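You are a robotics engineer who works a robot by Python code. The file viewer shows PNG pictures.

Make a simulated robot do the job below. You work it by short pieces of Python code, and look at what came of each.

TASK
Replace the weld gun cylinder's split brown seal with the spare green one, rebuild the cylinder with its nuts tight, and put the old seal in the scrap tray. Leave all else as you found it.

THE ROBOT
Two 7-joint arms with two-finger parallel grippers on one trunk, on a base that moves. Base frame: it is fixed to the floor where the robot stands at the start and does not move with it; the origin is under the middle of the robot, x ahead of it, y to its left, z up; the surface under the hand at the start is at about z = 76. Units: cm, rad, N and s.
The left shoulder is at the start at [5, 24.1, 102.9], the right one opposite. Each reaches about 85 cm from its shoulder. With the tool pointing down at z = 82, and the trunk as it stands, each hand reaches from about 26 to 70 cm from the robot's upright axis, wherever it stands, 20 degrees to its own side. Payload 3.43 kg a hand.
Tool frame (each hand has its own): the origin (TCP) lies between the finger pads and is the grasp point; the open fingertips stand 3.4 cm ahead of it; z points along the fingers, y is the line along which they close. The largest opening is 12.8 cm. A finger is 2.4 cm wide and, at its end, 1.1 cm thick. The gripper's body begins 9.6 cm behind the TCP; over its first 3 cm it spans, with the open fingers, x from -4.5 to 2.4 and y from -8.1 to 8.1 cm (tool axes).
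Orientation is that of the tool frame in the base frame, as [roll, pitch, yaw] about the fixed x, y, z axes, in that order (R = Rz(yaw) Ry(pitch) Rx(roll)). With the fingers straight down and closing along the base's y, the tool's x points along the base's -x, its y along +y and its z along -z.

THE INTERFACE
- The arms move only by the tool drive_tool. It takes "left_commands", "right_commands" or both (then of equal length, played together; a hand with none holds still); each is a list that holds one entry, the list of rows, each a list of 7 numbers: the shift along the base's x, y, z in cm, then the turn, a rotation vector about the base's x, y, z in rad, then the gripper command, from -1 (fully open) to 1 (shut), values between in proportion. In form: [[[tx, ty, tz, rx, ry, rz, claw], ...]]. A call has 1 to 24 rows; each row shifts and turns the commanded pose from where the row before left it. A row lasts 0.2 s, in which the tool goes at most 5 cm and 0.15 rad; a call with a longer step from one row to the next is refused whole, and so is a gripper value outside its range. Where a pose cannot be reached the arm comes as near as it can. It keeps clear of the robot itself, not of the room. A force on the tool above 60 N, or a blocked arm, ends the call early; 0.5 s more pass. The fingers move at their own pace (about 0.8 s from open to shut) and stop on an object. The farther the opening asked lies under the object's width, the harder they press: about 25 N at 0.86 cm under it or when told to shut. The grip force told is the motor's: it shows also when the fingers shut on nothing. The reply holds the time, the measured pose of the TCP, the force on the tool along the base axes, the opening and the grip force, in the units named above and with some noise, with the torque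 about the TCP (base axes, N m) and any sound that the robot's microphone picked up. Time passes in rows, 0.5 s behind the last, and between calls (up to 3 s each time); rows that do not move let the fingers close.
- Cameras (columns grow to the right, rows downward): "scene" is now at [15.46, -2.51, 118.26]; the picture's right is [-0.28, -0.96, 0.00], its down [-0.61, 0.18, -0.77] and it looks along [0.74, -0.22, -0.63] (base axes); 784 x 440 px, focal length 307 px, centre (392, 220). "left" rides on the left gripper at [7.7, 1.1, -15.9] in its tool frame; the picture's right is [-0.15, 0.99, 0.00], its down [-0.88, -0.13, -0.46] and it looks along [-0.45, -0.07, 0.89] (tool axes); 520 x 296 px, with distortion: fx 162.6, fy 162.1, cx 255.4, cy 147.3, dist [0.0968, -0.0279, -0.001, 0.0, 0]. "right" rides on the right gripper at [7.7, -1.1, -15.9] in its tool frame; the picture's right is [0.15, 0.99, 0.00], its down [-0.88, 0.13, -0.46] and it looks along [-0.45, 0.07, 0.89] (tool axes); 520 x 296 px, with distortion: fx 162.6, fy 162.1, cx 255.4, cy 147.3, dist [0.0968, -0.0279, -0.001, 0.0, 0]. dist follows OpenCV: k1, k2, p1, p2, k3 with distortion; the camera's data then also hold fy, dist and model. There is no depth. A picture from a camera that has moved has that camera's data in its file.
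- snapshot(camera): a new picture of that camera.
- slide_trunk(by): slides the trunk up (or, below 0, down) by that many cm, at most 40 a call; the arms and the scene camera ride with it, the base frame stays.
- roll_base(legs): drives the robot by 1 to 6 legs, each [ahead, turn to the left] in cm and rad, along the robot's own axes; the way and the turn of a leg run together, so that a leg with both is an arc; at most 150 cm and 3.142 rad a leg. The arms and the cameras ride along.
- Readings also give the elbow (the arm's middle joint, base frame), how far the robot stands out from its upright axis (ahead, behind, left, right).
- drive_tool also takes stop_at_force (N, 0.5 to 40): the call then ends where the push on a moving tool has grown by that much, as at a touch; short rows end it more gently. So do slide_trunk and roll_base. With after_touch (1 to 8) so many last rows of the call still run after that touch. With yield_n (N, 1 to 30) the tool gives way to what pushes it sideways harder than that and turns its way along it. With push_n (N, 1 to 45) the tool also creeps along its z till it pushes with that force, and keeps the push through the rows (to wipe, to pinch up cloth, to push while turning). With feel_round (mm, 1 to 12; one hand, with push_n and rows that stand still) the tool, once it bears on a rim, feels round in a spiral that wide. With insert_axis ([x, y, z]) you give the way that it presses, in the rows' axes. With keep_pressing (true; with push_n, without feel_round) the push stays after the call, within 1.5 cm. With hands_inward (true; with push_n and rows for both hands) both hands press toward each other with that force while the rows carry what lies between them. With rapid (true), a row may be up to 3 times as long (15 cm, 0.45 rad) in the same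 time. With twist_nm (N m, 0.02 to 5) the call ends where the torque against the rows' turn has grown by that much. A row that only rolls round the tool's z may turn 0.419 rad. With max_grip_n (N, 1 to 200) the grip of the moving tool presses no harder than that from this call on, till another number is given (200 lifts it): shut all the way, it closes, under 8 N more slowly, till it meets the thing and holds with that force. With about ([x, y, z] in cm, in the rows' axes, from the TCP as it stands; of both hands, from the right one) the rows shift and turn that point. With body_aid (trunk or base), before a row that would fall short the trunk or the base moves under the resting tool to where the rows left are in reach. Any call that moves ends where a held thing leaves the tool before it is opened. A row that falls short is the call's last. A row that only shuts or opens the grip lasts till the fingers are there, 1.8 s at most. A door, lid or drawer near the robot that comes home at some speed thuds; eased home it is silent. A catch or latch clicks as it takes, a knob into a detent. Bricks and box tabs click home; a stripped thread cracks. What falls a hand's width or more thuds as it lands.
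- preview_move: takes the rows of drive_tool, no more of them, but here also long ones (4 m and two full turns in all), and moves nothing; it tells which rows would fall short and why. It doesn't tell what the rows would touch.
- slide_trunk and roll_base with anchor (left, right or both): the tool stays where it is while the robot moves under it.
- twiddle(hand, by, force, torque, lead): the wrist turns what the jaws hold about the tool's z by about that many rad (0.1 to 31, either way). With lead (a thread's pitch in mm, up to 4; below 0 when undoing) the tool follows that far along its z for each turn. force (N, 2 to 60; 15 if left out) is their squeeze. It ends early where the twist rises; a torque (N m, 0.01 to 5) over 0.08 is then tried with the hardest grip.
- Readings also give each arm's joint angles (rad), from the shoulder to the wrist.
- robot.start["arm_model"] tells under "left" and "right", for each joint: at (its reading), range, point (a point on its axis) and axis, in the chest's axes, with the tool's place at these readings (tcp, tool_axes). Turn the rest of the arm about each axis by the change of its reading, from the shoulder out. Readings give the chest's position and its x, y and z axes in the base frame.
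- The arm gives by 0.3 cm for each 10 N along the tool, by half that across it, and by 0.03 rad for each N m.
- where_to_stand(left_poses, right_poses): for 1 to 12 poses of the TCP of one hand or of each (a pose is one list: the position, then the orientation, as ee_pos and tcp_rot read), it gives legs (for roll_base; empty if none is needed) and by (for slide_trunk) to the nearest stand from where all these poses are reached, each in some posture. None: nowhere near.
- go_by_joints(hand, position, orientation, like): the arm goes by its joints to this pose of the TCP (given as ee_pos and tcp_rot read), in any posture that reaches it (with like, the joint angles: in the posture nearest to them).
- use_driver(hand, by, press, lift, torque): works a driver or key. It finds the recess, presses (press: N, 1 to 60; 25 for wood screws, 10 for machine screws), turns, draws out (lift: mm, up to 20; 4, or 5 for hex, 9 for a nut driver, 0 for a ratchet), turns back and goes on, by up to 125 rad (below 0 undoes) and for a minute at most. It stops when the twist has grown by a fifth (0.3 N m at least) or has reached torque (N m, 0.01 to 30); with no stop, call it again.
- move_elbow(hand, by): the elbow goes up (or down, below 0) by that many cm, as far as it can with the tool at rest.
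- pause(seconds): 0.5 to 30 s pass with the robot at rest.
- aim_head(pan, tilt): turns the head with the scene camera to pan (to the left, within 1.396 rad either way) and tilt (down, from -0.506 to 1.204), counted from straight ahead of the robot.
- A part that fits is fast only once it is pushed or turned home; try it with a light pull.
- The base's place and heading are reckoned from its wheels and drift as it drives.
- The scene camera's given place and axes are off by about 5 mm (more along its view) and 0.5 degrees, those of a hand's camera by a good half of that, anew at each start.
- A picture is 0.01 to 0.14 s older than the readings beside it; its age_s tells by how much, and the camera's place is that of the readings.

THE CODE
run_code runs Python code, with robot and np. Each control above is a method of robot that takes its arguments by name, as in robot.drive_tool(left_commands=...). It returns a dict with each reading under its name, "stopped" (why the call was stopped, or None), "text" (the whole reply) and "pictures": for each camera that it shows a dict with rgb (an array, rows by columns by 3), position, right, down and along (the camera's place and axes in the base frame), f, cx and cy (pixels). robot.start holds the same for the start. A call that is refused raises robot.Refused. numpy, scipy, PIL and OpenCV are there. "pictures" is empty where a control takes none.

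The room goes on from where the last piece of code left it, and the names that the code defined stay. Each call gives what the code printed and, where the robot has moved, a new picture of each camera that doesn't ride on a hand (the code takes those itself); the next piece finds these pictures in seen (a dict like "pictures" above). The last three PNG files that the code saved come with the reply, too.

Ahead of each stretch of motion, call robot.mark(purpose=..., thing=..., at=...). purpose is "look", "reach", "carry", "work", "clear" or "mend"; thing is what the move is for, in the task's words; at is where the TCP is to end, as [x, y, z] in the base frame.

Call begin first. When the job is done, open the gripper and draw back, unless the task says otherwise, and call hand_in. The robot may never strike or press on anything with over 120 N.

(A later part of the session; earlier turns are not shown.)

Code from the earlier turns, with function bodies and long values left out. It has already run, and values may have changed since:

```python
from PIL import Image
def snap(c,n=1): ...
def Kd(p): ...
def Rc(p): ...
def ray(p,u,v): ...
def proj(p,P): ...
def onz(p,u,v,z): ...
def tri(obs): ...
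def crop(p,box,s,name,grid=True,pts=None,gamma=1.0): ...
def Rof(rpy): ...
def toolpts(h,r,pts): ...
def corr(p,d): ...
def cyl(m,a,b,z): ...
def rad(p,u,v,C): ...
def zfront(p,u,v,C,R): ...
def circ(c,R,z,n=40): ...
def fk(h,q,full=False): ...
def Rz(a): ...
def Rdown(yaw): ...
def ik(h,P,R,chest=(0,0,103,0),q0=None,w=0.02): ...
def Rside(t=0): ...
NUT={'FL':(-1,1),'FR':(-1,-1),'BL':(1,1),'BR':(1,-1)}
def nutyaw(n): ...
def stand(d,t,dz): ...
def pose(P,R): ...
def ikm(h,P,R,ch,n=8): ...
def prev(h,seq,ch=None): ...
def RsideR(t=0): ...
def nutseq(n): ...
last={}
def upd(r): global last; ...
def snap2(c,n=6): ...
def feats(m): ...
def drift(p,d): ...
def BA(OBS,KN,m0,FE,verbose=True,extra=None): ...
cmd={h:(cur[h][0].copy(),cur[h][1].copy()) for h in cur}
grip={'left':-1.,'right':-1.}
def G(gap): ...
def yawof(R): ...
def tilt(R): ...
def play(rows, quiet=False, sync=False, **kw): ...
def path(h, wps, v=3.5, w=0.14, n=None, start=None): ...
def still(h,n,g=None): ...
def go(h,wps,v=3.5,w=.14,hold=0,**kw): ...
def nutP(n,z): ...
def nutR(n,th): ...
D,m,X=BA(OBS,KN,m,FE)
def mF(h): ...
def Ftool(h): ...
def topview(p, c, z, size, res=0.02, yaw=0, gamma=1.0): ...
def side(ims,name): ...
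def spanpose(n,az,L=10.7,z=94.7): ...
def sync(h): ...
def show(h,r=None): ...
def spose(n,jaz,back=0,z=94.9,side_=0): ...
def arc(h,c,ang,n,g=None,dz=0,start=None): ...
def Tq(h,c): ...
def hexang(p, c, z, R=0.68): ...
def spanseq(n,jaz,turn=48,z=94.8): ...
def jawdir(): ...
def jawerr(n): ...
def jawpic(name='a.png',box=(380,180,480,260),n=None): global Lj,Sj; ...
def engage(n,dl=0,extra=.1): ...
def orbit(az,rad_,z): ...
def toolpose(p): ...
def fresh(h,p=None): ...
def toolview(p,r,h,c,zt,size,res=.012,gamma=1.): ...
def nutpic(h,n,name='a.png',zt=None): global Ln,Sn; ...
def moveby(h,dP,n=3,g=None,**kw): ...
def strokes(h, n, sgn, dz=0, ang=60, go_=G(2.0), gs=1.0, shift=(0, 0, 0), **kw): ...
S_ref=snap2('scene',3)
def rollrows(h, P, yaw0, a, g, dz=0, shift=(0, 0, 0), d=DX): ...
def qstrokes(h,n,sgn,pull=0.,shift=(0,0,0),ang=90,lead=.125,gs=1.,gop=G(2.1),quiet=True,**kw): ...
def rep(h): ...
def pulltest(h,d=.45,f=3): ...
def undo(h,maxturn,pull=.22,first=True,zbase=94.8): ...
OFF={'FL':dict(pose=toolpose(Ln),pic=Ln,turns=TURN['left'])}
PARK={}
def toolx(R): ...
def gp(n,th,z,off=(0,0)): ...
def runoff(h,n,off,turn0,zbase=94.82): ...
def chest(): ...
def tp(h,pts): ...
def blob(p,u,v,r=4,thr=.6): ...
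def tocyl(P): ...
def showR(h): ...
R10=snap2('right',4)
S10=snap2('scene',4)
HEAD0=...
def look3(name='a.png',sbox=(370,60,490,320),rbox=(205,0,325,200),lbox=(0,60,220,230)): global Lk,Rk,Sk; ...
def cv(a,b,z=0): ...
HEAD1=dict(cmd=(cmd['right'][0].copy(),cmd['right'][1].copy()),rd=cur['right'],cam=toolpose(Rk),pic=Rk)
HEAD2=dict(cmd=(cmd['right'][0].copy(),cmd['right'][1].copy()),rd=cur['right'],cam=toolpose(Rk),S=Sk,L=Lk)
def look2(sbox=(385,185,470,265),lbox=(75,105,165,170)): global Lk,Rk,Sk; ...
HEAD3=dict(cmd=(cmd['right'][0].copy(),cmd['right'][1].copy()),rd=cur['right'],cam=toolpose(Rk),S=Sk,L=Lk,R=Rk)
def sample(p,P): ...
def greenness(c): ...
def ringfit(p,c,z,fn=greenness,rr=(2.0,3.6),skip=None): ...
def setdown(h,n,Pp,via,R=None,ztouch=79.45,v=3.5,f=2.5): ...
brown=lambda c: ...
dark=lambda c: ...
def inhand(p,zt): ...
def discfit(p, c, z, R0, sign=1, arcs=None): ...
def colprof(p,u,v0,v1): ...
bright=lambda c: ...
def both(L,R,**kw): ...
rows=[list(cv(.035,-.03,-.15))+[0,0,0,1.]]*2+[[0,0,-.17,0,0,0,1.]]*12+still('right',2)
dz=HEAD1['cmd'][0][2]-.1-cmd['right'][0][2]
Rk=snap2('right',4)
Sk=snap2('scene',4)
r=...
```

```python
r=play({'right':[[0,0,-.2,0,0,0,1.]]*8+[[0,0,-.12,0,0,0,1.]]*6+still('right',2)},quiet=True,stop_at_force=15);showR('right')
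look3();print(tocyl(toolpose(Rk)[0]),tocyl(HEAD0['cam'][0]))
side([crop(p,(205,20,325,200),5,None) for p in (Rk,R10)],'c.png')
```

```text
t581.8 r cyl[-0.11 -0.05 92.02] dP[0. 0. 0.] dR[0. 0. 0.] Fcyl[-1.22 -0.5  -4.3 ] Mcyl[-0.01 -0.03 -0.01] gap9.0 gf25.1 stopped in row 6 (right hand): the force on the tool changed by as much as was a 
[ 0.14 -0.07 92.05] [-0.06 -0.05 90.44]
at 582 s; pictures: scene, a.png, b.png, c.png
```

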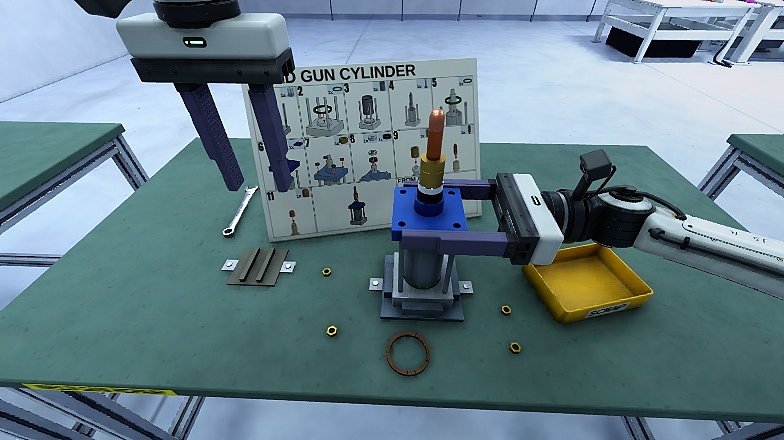

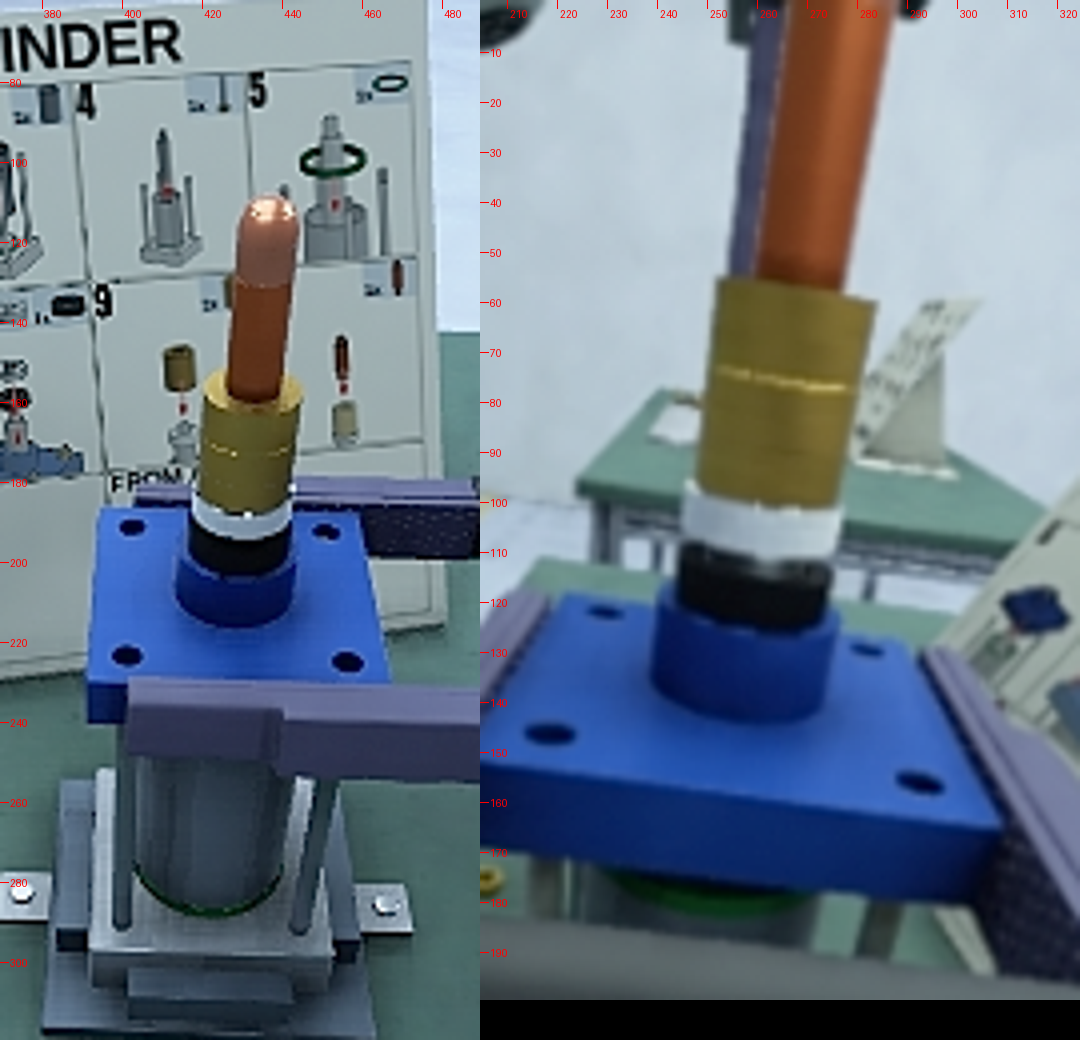

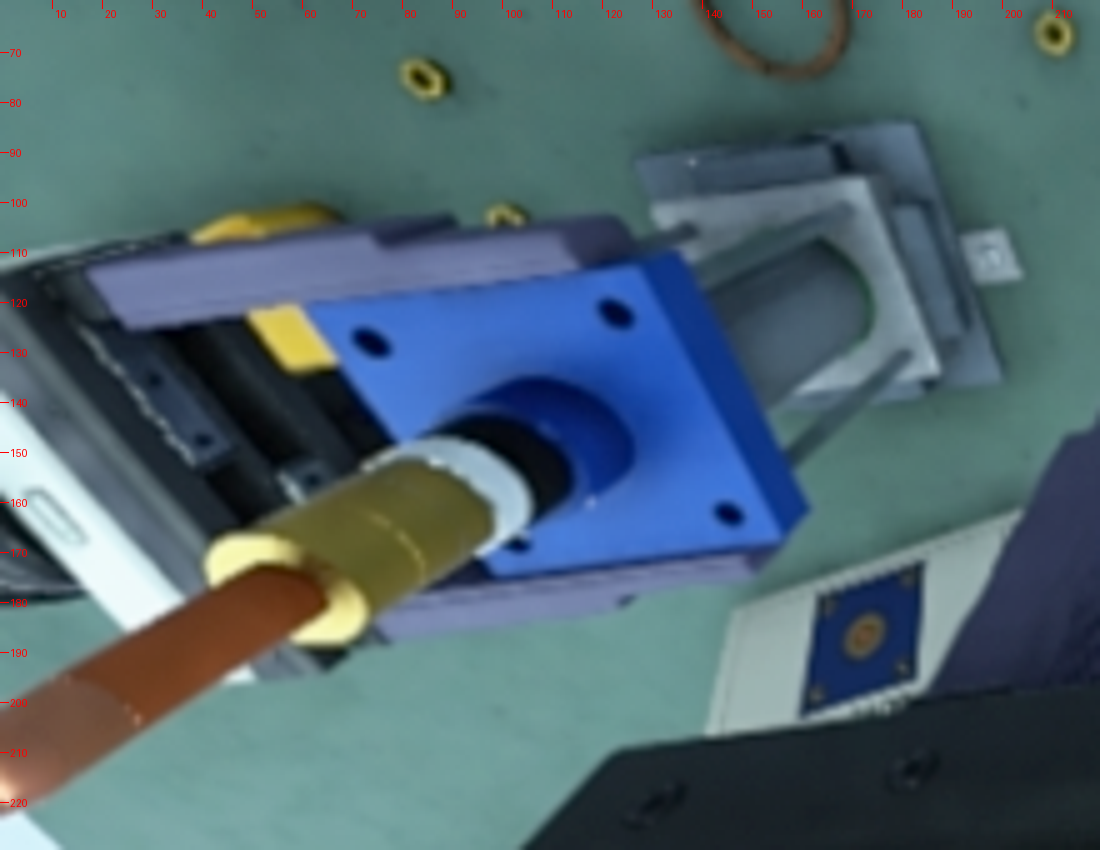

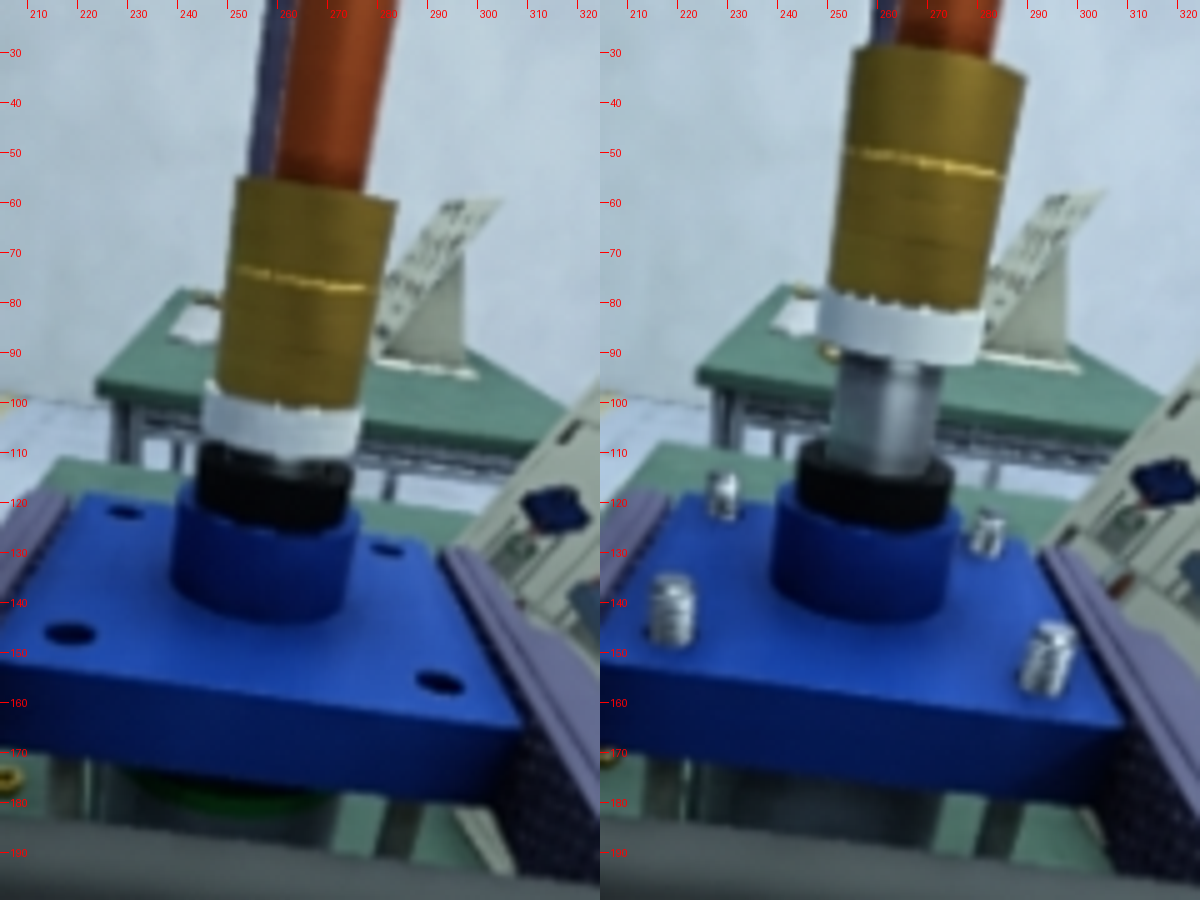

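```python
import inspect
Sx=snap2('scene',4);Lx=snap2('left',4);Rx=snap2('right',4)
u,v=proj(corr(Sx,D['scene']),cyl(m,0,0,90))[0].astype(int)
crop(Sx,(u-70,v-60,u+70,v+50),8,'a.png',gamma=.6)
u,v=proj(corr(Lx,D['left']),cyl(m,0,0,90))[0].astype(int);print(u,v)
crop(Lx,(0,0,520,296),2,'b.png',gamma=.7)
crop(Rx,(0,0,520,296),2,'c.png',gamma=.7)
showR('right');print(tocyl(toolpose(Rx)[0]),HEAD0)
```

```text
125 138
t581.8 r cyl[-0.11 -0.05 92.02] dP[0. 0. 0.] dR[0. 0. 0.] Fcyl[-1.22 -0.5  -4.3 ] Mcyl[-0.01 -0.03 -0.01] gap9.0 gf25.1 stopped in row 6 (right hand): the force on the tool changed by as much as was a 
[ 0.14 -0.07 92.05] {'cmd': (array([ 51.4 , -14.07,  90.33]), array([[ 0.  ,  0.97,  0.24],
       [-0.  , -0.24,  0.97],
       [ 1.  , -0.  ,  0.  ]])), 'rd': (array([ 51.23, -14.07,  90.33]), array([[ 0.  ,  0.97,  0.24],
       [-0.  , -0.24,  0.97],
       [ 1.  , -0.  ,  0.  ]])), 'cam': (array([ 51.3 , -14.1 ,  90.44]), array([[ 0.  ,  0.97,  0.24],
       [-0.  , -0.24,  0.97],
       [ 1.  , -0.  ,  0.  ]])), 'q': [1.148, 0.96, -1.422, 1.78, -0.108, 0.719, -1.791]}
at 582 s; pictures: a.png, b.png, c.png
```

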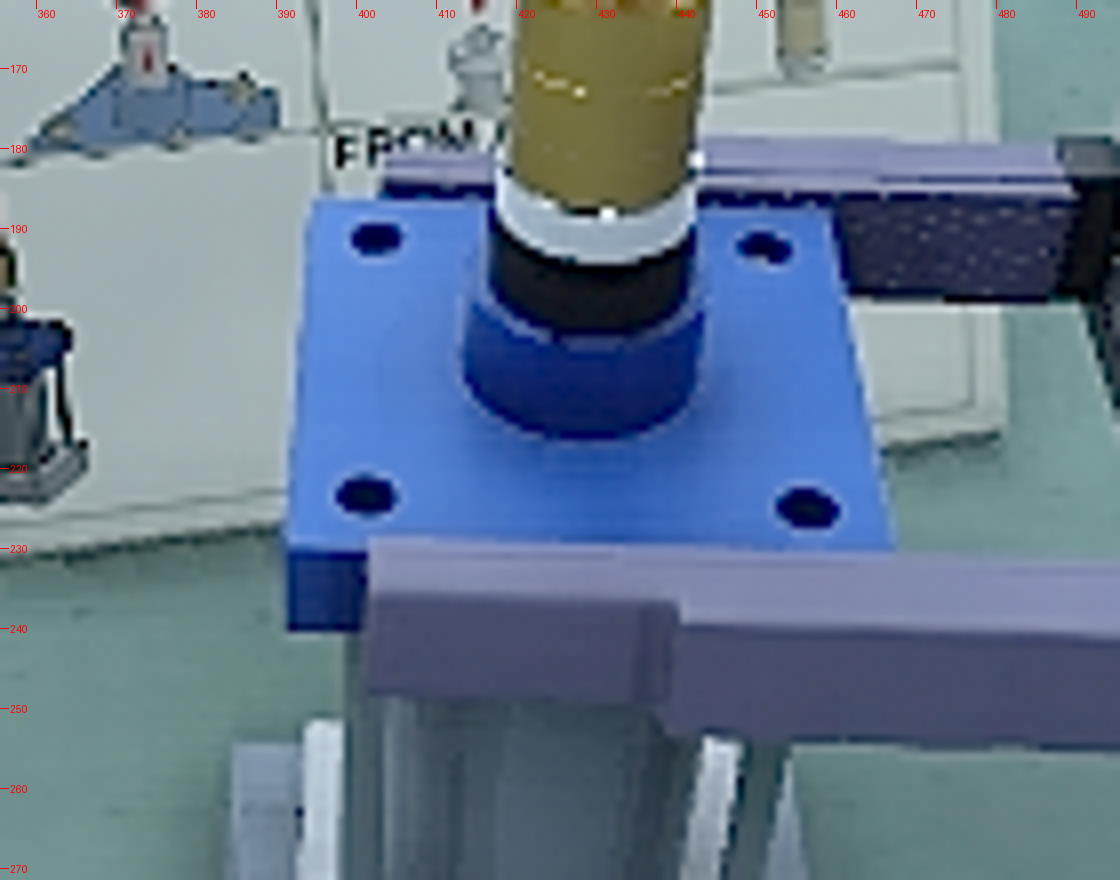

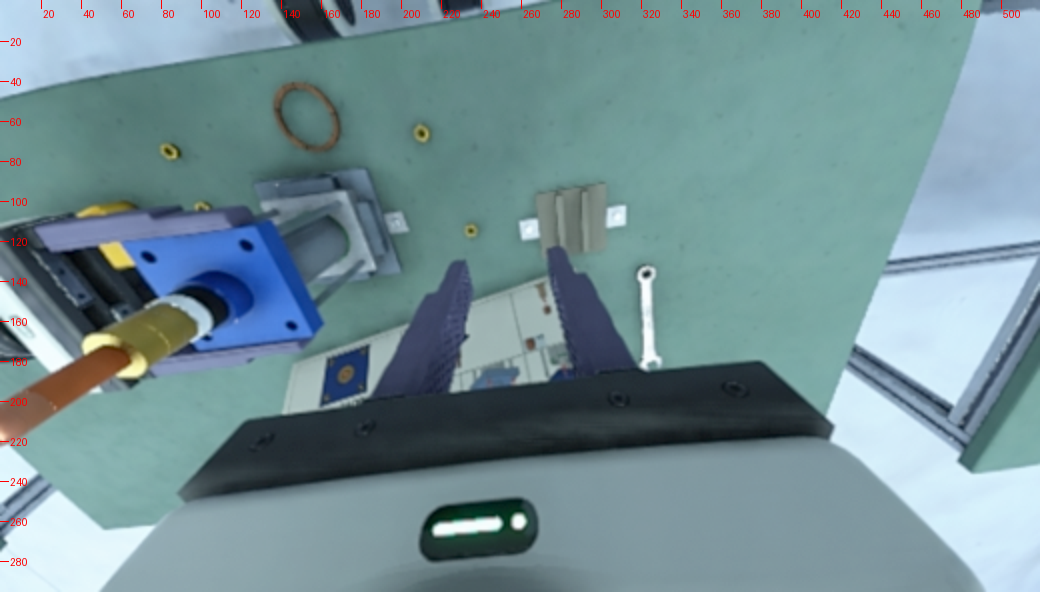

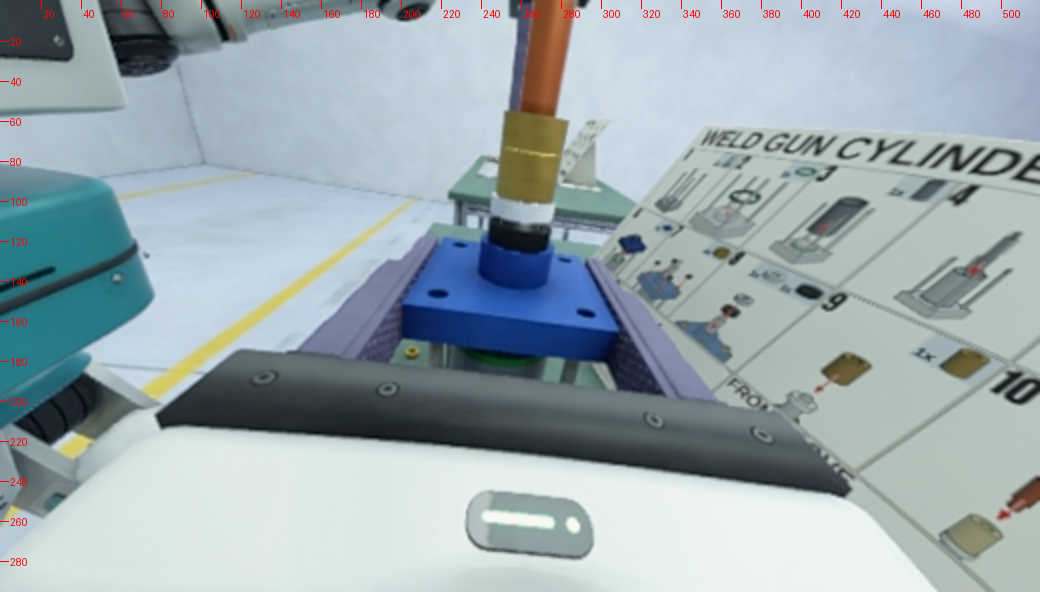

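```python
pics=[(k,v) for k,v in globals().items() if isinstance(v,dict) and 'rgb' in v]
for k,v in pics:
    try: print(k,v.get('cam'),np.round(tocyl(toolpose(v)[0]),1) if v.get('cam') in('left','right') else '',v['rgb'].shape[:2], v.get('time_s',''))
    except Exception as e: print(k,e)
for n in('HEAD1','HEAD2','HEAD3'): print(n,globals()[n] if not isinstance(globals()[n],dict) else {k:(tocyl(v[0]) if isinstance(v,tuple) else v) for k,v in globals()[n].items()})
import os;print(os.listdir('.'))
```

```text
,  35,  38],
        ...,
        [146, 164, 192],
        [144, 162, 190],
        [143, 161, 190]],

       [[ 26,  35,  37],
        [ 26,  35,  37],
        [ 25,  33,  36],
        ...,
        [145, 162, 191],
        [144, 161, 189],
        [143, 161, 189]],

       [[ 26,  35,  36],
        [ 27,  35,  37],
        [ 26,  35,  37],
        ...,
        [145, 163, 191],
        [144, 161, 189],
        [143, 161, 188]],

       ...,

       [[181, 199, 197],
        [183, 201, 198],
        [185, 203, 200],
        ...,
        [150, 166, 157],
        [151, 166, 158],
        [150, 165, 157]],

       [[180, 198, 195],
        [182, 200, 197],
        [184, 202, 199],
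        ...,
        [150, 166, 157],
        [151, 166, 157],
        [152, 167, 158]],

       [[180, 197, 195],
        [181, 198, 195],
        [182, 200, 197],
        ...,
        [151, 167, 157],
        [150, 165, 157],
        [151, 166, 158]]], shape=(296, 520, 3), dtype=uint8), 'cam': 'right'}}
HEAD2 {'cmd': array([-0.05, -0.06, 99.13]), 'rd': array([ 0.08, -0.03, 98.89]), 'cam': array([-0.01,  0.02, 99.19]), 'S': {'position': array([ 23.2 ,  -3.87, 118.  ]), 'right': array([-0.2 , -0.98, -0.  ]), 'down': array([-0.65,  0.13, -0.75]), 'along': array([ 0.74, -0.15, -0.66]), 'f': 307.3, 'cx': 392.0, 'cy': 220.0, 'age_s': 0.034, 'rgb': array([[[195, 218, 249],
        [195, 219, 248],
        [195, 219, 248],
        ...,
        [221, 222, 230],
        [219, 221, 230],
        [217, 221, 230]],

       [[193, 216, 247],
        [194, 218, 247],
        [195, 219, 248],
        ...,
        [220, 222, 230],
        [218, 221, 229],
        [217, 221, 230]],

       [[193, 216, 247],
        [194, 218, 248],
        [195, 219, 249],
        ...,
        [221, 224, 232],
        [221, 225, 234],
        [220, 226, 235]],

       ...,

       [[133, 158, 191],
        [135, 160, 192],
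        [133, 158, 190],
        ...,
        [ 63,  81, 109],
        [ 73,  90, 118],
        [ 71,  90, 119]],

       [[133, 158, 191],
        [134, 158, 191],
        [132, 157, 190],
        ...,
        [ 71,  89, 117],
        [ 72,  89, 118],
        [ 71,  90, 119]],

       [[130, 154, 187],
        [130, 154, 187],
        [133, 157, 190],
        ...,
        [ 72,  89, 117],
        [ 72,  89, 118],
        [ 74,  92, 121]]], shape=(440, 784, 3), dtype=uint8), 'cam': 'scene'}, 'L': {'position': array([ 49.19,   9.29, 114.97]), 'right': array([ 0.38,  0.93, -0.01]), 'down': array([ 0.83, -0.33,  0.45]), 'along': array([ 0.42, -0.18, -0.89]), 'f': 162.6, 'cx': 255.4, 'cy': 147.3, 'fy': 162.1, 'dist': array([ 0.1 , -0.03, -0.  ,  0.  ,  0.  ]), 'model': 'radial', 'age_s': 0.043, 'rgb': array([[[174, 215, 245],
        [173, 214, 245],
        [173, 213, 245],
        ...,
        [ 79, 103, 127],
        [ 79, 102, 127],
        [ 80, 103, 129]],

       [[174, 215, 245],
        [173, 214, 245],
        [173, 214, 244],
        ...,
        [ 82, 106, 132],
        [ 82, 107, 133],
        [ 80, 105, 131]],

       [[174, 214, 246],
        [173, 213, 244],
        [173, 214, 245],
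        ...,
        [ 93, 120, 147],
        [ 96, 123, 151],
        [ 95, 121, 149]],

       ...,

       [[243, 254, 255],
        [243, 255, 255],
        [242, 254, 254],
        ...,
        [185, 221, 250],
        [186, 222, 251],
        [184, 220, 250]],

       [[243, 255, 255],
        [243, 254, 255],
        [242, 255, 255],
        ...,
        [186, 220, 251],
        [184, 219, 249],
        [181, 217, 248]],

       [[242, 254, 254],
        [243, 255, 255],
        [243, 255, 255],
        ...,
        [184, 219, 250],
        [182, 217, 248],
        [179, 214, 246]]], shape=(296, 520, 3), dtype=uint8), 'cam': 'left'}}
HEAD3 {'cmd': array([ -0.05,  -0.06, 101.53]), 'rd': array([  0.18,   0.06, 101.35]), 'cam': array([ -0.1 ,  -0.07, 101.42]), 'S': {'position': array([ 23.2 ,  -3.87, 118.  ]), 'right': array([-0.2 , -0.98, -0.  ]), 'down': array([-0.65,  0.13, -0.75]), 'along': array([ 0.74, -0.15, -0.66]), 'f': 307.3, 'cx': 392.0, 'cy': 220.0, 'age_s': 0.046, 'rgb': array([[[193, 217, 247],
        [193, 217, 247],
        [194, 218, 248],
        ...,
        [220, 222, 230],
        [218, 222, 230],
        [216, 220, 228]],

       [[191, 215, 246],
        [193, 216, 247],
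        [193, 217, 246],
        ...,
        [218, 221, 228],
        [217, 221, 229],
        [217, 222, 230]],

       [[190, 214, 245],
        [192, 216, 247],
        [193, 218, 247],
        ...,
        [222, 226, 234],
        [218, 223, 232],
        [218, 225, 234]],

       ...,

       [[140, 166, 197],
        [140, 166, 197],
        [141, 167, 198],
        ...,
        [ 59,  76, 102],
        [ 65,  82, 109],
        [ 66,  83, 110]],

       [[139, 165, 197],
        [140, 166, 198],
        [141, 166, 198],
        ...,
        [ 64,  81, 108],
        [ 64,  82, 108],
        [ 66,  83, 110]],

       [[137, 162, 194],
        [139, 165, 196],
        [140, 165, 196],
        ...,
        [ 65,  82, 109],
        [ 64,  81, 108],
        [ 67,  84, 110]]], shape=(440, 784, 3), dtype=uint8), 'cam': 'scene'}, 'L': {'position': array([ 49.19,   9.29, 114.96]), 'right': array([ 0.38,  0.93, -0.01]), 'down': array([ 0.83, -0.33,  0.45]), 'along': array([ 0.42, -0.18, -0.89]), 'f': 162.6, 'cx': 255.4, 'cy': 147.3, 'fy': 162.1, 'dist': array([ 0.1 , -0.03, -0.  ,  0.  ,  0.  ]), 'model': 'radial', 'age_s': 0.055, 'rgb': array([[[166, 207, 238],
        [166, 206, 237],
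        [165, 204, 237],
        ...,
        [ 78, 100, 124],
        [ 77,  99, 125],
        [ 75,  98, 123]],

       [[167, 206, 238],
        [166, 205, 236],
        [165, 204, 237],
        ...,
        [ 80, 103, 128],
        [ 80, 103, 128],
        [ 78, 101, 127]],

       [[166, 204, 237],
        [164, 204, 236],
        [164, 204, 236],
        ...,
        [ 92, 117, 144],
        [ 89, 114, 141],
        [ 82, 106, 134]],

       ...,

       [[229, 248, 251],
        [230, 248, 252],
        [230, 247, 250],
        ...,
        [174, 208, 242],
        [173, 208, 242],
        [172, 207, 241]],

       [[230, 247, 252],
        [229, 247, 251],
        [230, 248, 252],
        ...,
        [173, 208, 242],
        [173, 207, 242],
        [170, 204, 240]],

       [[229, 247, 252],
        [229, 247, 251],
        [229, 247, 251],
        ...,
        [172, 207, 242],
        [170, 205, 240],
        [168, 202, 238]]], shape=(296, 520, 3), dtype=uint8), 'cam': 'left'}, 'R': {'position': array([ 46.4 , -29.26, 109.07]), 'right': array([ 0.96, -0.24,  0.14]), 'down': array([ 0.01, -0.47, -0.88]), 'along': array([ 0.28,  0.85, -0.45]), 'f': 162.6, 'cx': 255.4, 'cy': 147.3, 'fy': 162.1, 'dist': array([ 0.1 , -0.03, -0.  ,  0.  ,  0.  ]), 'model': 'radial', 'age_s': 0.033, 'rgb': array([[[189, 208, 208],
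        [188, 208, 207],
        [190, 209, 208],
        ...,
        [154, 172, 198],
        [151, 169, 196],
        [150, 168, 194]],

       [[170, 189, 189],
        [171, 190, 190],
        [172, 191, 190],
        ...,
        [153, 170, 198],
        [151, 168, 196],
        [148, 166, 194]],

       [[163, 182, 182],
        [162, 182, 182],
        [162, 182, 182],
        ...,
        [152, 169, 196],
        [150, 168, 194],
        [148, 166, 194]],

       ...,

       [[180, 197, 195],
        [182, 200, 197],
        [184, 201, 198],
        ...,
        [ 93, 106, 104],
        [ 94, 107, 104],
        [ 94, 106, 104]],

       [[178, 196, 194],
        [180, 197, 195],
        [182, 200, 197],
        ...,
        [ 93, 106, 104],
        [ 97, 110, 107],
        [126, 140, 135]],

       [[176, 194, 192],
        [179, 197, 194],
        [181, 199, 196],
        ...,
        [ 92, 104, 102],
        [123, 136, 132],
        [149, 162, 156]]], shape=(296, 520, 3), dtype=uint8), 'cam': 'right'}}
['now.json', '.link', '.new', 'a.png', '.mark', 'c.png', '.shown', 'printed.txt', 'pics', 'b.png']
at 582 s; pictures: none, as the robot has not moved
```

```python
print([k for k,v in pics])
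def cz(p,c,w,h,s,g=.7):
    u,v=proj(corr(p,D[p['cam']]),c)[0].astype(int);return crop(p,(max(u-w,0),max(v-h,0),u+w,v+h),s,None,gamma=g)
side([cz(HEAD1['S'],cyl(m,0,0,95),55,70,5),cz(HEAD2['S'],cyl(m,0,0,95),55,70,5),cz(HEAD3['S'],cyl(m,0,0,95),55,70,5)],'a.png')
side([cz(R10,cyl(m,0,0,95),60,70,5),cz(Rx,cyl(m,0,0,95),60,70,5)],'b.png')
side([cz(S10,cyl(m,0,0,95),55,90,5),cz(Sx,cyl(m,0,0,95),55,90,5)],'c.png')
```

```text
['p', 'S0', 'L0', 'R0', 'S', 'Lc', 'Rr', 'S1', 'L1', 'R1', 'L2', 'S2', 'L3', 'S3', 'Sc', 'S4', 'L5', 'S5', 'L6', 'L7', 'L8', 'S8', 'Lj', 'Sj', 'Ln', 'Sn', 'S_ref', 'Sa', 'La', 'R9', 'L9', 'S9', 'Lc9', 'R10', 'S10', 'L10', 'Rk', 'Sk', 'Lk', 'S11', 'L11', 'S12', 'S13', 'Sx', 'Lx', 'Rx']
Traceback (most recent call last):
  File "code106", line 5, in <module>
    side([cz(HEAD1['S'],cyl(m,0,0,95),55,70,5),cz(HEAD2['S'],cyl(m,0,0,95),55,70,5),cz(HEAD3['S'],cyl(m,0,0,95),55,70,5)],'a.png')
             ~~~~~^^^^^
KeyError: 'S'
at 582 s; pictures: none, as the robot has not moved
```

```python
print(HEAD1.keys())
side([cz(HEAD2['S'],cyl(m,0,0,97),55,90,5),cz(HEAD3['S'],cyl(m,0,0,97),55,90,5)],'a.png')
side([cz(R10,cyl(m,0,0,95),60,70,5),cz(Rx,cyl(m,0,0,95),60,70,5)],'b.png')
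side([cz(S10,cyl(m,0,0,95),55,90,5),cz(Sx,cyl(m,0,0,95),55,90,5)],'c.png')
```

```text
dict_keys(['cmd', 'rd', 'cam', 'pic'])
at 582 s; pictures: a.png, b.png, c.png
```

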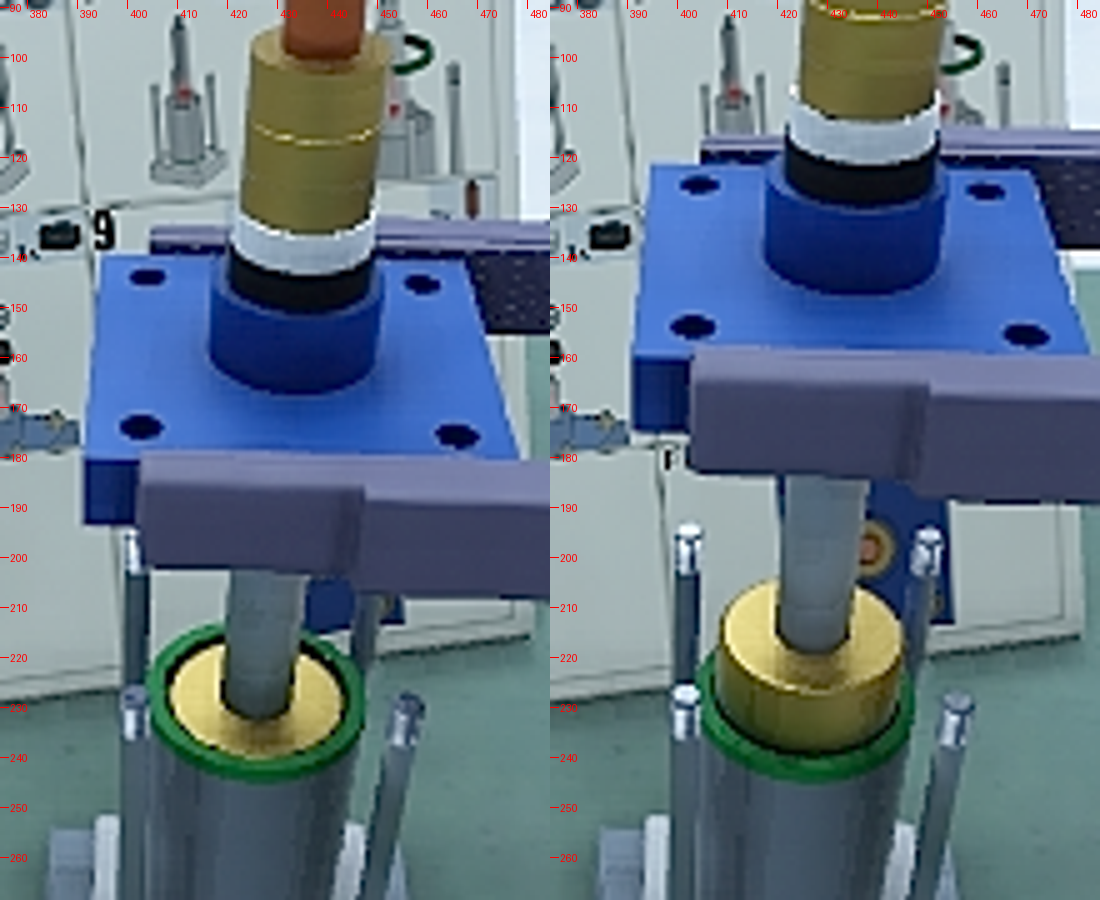

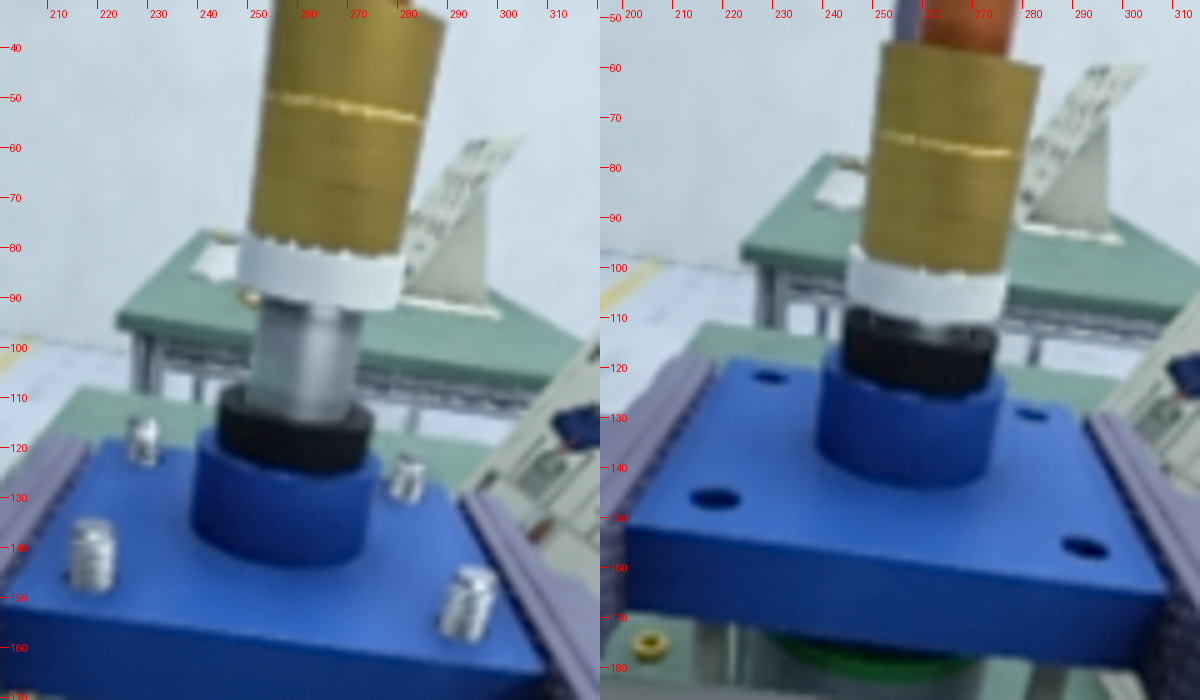

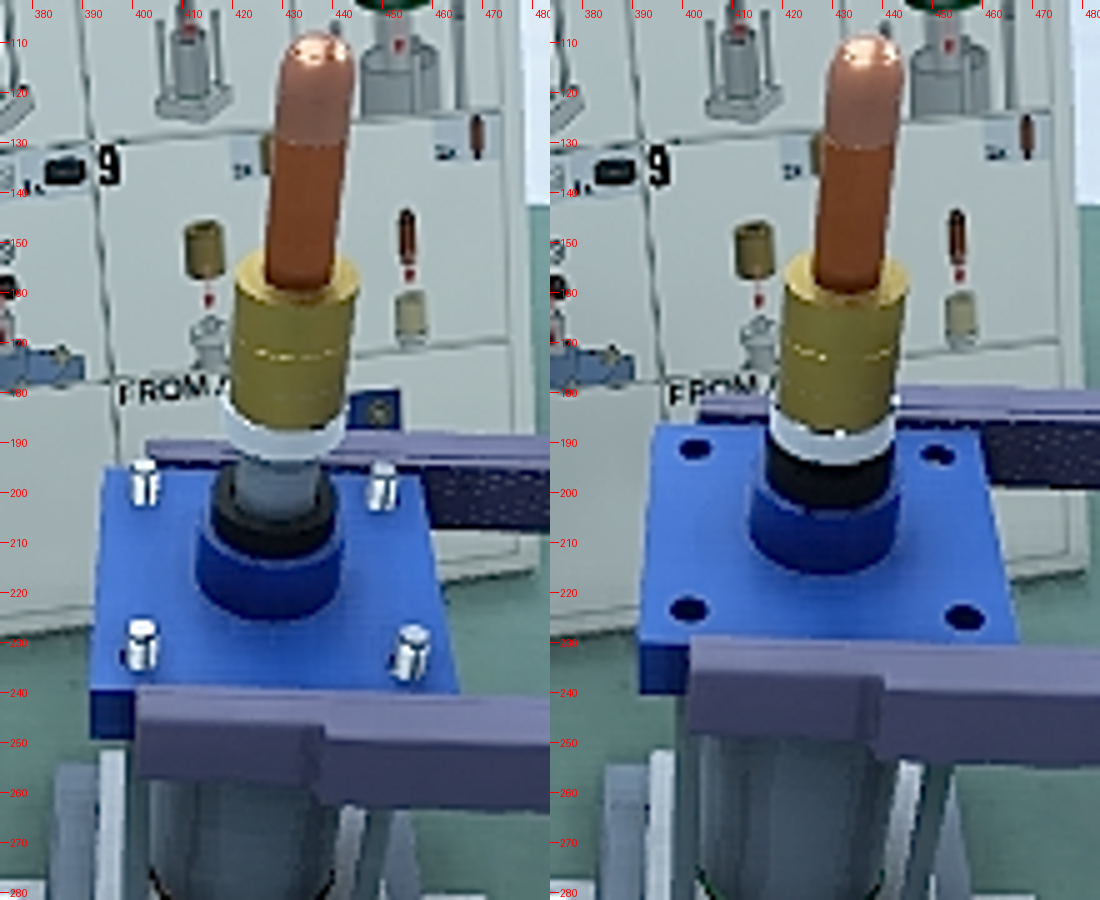

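```python
h='right'
robot.mark(purpose='work',thing='cylinder cap',at=[float(x) for x in cyl(m,-.1,-.05,90.33)])
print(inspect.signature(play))
r=play({h:[[0,0,-.08,0,0,0,1.]]*4+still(h,3,1.)},quiet=True);showR(h)
A=Rz(-m['psi']);F=A@mF(h)-[0,0,-4.3];M=A@np.array(last['right_moment'])
print('F',F,'M',M,'contact a,b (cm)',-M[1]/F[2]*100,M[0]/F[2]*100)
Rx2=snap2('right',3);print(tocyl(toolpose(Rx2)[0]))
side([cz(Rx,cyl(m,0,0,93),60,50,5),cz(Rx2,cyl(m,0,0,93),60,50,5)],'a.png')
```

```text
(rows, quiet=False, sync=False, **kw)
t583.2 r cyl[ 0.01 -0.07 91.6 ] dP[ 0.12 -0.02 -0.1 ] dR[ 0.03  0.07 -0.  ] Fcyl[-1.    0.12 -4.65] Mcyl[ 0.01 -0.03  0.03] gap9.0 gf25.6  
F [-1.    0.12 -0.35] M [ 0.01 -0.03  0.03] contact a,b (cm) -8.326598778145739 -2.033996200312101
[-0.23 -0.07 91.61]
at 583 s; pictures: scene, a.png
```

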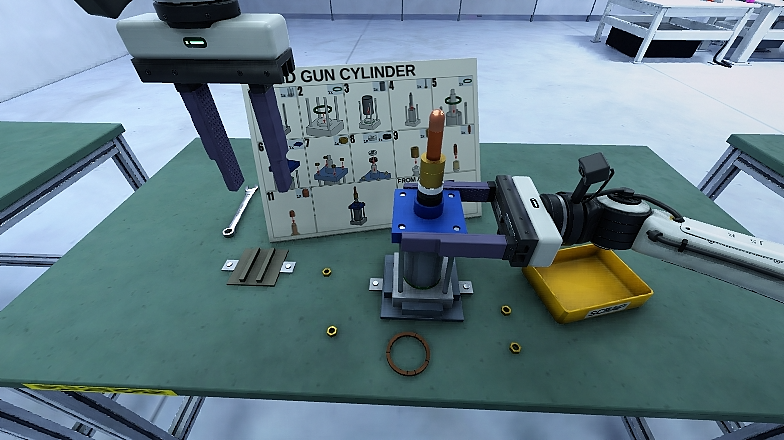

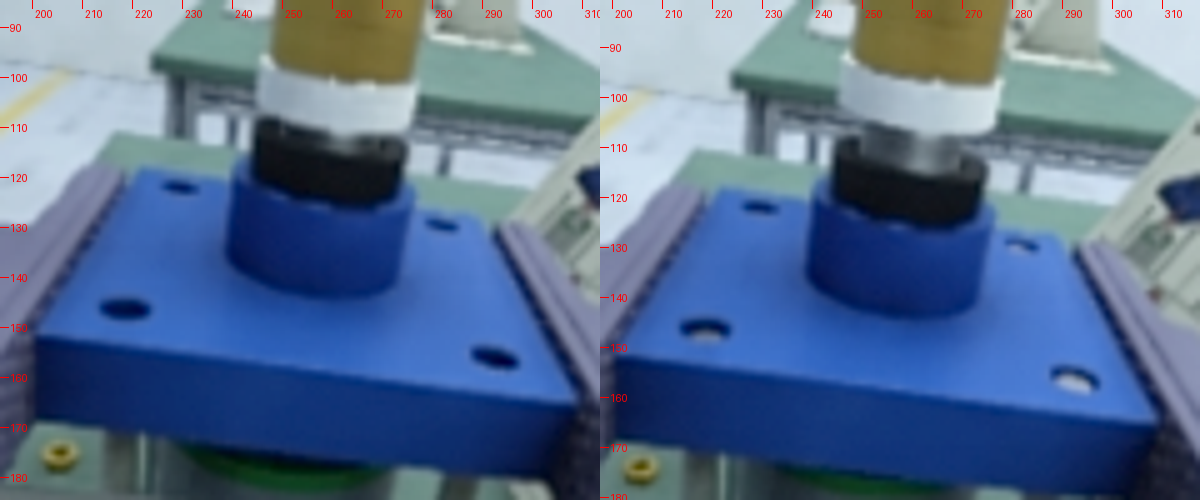

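```python
dz=90.2-cmd[h][0][2];print(dz)
r=play({h:[[0,0,dz/12,0,0,0,1.]]*12+still(h,3,1.)},quiet=True,stop_at_force=20);showR(h)
Rx2=snap2('right',3);print(tocyl(toolpose(Rx2)[0]));Sx2=snap2('scene',3)
side([cz(R10,cyl(m,0,0,93),60,50,5),cz(Rx2,cyl(m,0,0,93),60,50,5)],'a.png')
side([cz(S10,cyl(m,0,0,90),55,70,5),cz(Sx2,cyl(m,0,0,90),55,70,5)],'b.png')
```

```text
-1.5
t586.4 r cyl[-0.04 -0.08 90.33] dP[ 0.07 -0.03  0.13] dR[ 0.05 -0.31 -0.11] Fcyl[-0.09 -0.6   0.35] Mcyl[-0.03 -0.11 -0.03] gap9.0 gf24.7  
[-0.17 -0.16 90.35]
at 586 s; pictures: scene, a.png, b.png
```

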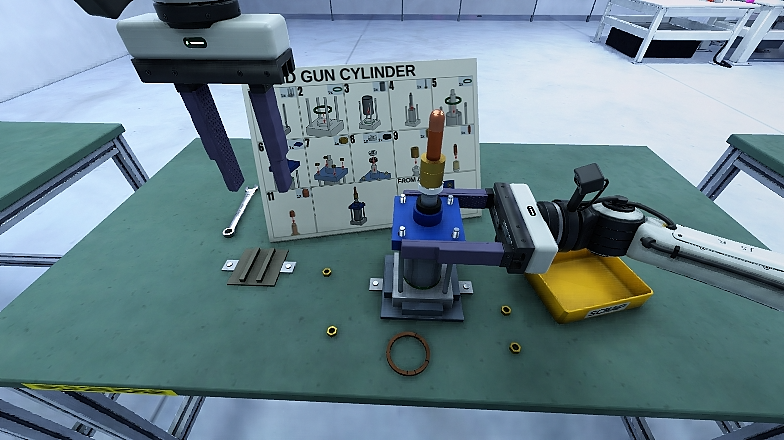

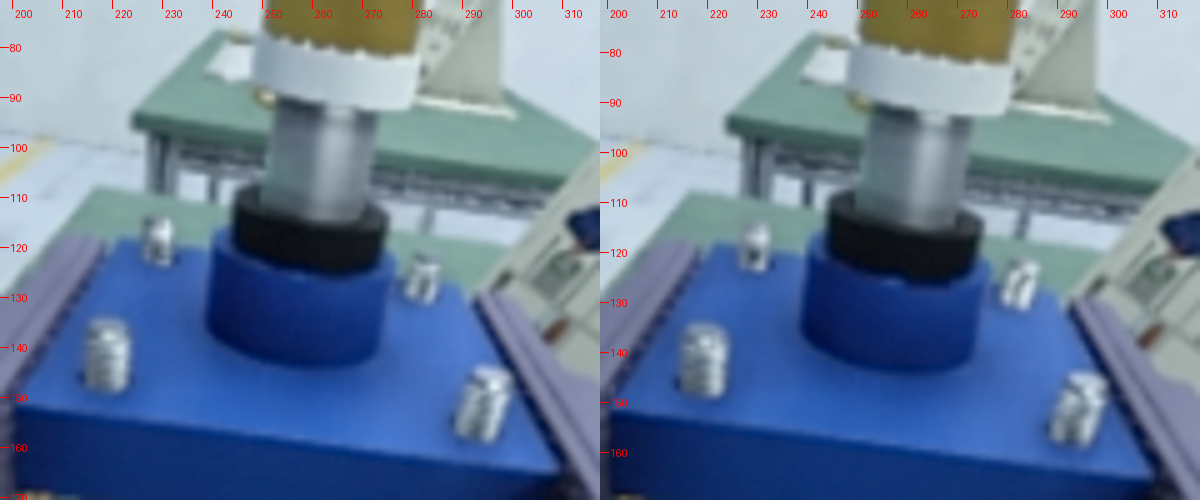

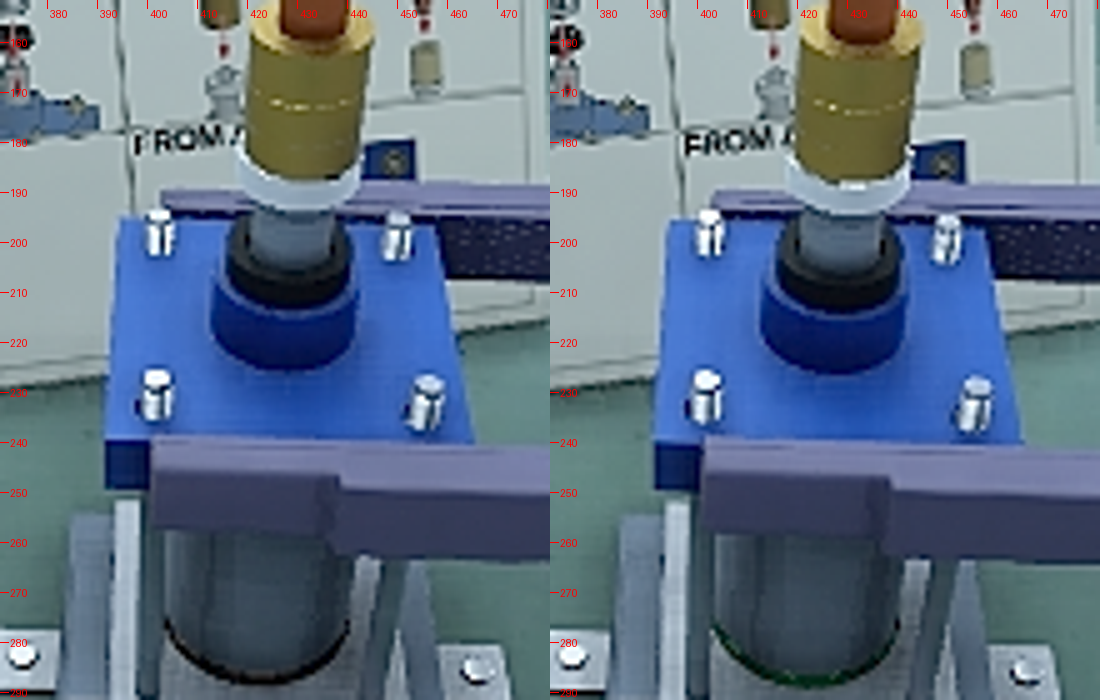

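```python
r=play({h:[[0,0,-.1,0,0,0,1.]]*3+still(h,2,1.)},quiet=True);showR(h)
print(tocyl(toolpose(snap2('right',2))[0]))
for n in PARK: print(n,{k:(np.round(tocyl(v[0]),2),round(yawof(v[1]),1)) for k,v in PARK[n].items() if k in('pose','rd')} if isinstance(PARK[n],dict) else PARK[n])
for n in OFF: print('OFF',n,{k:(np.round(tocyl(v[0]),2),round(yawof(v[1]),1)) for k,v in OFF[n].items() if k in('pose','rd')},list(OFF[n].keys()))
print({n:np.degrees(nutyaw(n)) for n in NUT},NUT,m)
print(last['right_joint_angles'] if 'right_joint_angles' in last else [k for k in last])
```

```text
t587.5 r cyl[-0.04 -0.07 90.33] dP[ 0.07 -0.02  0.43] dR[ 0.1  -0.36  0.11] Fcyl[ 0.09 -2.67  6.63] Mcyl[-0.13 -0.14  0.07] gap9.0 gf25.2  
[-0.17 -0.16 90.34]
FL {'pose': (array([-8.75, 12.94, 79.54]), np.float64(346.2)), 'rd': (array([-8.97, 12.89, 79.44]), np.float64(346.1))}
BL {'pose': (array([ 1.92, 16.16, 79.69]), np.float64(256.2)), 'rd': (array([ 2.05, 16.06, 79.41]), np.float64(256.1))}
BR {'pose': (array([ -4.05, -12.99,  79.49]), np.float64(115.2)), 'rd': (array([ -4.05, -12.9 ,  79.61]), np.float64(115.2))}
FR {'pose': (array([-10.01, -12.94,  79.62]), np.float64(76.0)), 'rd': (array([-10.  , -13.05,  79.64]), np.float64(76.3))}
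top {'pose': (array([-11.08,  20.59,  79.54]), np.float64(166.4)), 'rd': (array([-11.  ,  20.46,  79.43]), np.float64(166.4))}
barrel {'pose': (array([-9.94, 29.5 , 83.71]), np.float64(166.7)), 'rd': (array([-10.07,  29.51,  83.62]), np.float64(166.5))}
old {'pose': (array([-11.12,   1.96,  79.56]), np.float64(166.1)), 'rd': (array([-11.18,   1.98,  79.47]), np.float64(166.0))}
OFF FL {'pose': (array([-3.73,  3.2 , 95.48]), np.float64(346.1))} ['pose', 'pic', 'turns']
OFF BL {'pose': (array([ 3.19,  3.5 , 95.64]), np.float64(256.4))} ['pose', 'pic', 'turns']
OFF BR {'pose': (array([ 3.54, -3.37, 95.58]), np.float64(166.3))} ['pose', 'pic', 'turns']
OFF FR {'pose': (array([-3.35, -3.39, 95.57]), np.float64(76.1))} ['pose', 'pic', 'turns']
{'FL': np.float64(301.2727873628588), 'FR': np.float64(31.272787362858814), 'BL': np.float64(211.27278736285882), 'BR': np.float64(121.27278736285881)} {'FL': (-1, 1), 'FR': (-1, -1), 'BL': (1, 1), 'BR': (1, -1)} {'cx': np.float64(51.36694542766099), 'cy': np.float64(-14.066713581413975), 'psi': np.float64(-0.2395850576394873), 'h': np.float64(4.488937251285574), 's': np.float64(3.3060975871503753), 'zc': np.float64(91.1095355305607), 'zs': np.float64(92.13302726140458), 'zb': np.float64(79.17476980004454), 'zt': np.float64(104.84091209886292), 'zp': np.float64(76.54208181442469), 'hp': np.float64(6.192715324666655), 'hpx': np.float64(6.19723806083055)}
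['stopped', 'text', 'time_s', 'left_ee_pos', 'left_tcp_rot', 'left_force', 'left_mean force', 'left_moment', 'left_finger_gap', 'left_grip_force', 'left_joint angles', 'left_elbow', 'right_ee_pos', 'right_tcp_rot', 'right_force', 'right_mean force', 'right_moment', 'right_finger_gap', 'right_grip_force', 'right_joint angles', 'right_elbow', "right joints allow a turn about the tool's z of", 'trunk travel left (down, up)', 'robot x, y, heading', 'stands out', 'chest position', 'chest axes', 'head pan, tilt', 'pictures']
at 588 s; pictures: scene
```

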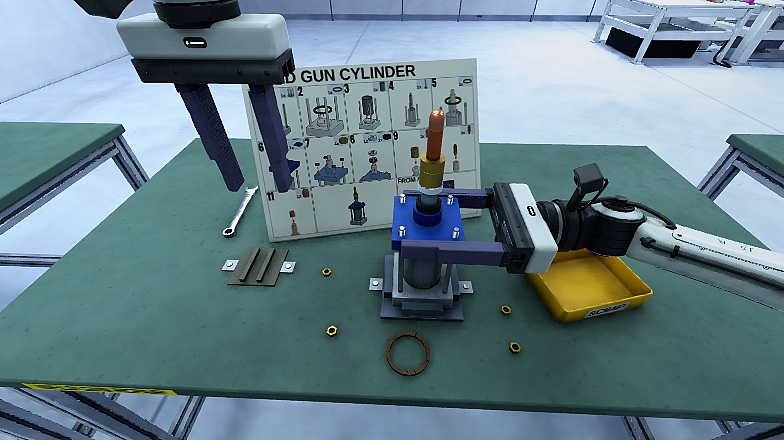

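```python
Pq=cyl(m,-.5,-9.5,90.5)
robot.mark(purpose='clear',thing='cylinder cap',at=[float(x) for x in Pq])
P0=cmd[h][0]
rows=[[0,0,.4,0,0,0,1.],[0,0,0,0,0,0,G(11.6)]]
grip[h]=G(11.6)
rows+=path(h,[(cyl(m,-.1,-5,90.35),None,G(11.6)),(Pq,None,G(11.6))],v=2.5,start=(P0+[0,0,.4],cmd[h][1]))
r=play({h:rows},quiet=True);showR(h)
Sy=snap2('scene',4);Ry_=snap2('right',3);Ly=snap2('left',4)
def cardview(p,s=.03):
    # the card's plane, rectified
    import cv2
    ys=np.arange(13,-25,-s);hs=np.arange(26,-1,-s);Y,H=np.meshgrid(ys,hs);k=1/np.hypot(1,.6)
    P=np.c_[(66.5+.6*k*H).ravel(),Y.ravel(),(76+k*H).ravel()]
    uv=proj(corr(p,D[p['cam']]),P).astype(np.float32).reshape(Y.shape+(2,))
    return Image.fromarray(cv2.remap(p['rgb'].astype(np.uint8),uv[...,0],uv[...,1],cv2.INTER_CUBIC))
from PIL import Image
cardview(Sy).save('a.png');cardview(Ry_).save('b.png')
side([cz(S_ref,cyl(m,0,0,90),55,90,5),cz(Sy,cyl(m,0,0,90),55,90,5)],'c.png')
```

```text
t590.4 r cyl[-0.45 -9.49 90.48] dP[ 0.05  0.01 -0.02] dR[ 0.1  -0.36  0.28] Fcyl[-0.12 -0.34  1.3 ] Mcyl[-0.04 -0.01 -0.07] gap11.61 gf0.1
at 590 s; pictures: scene, a.png, b.png, c.png
```

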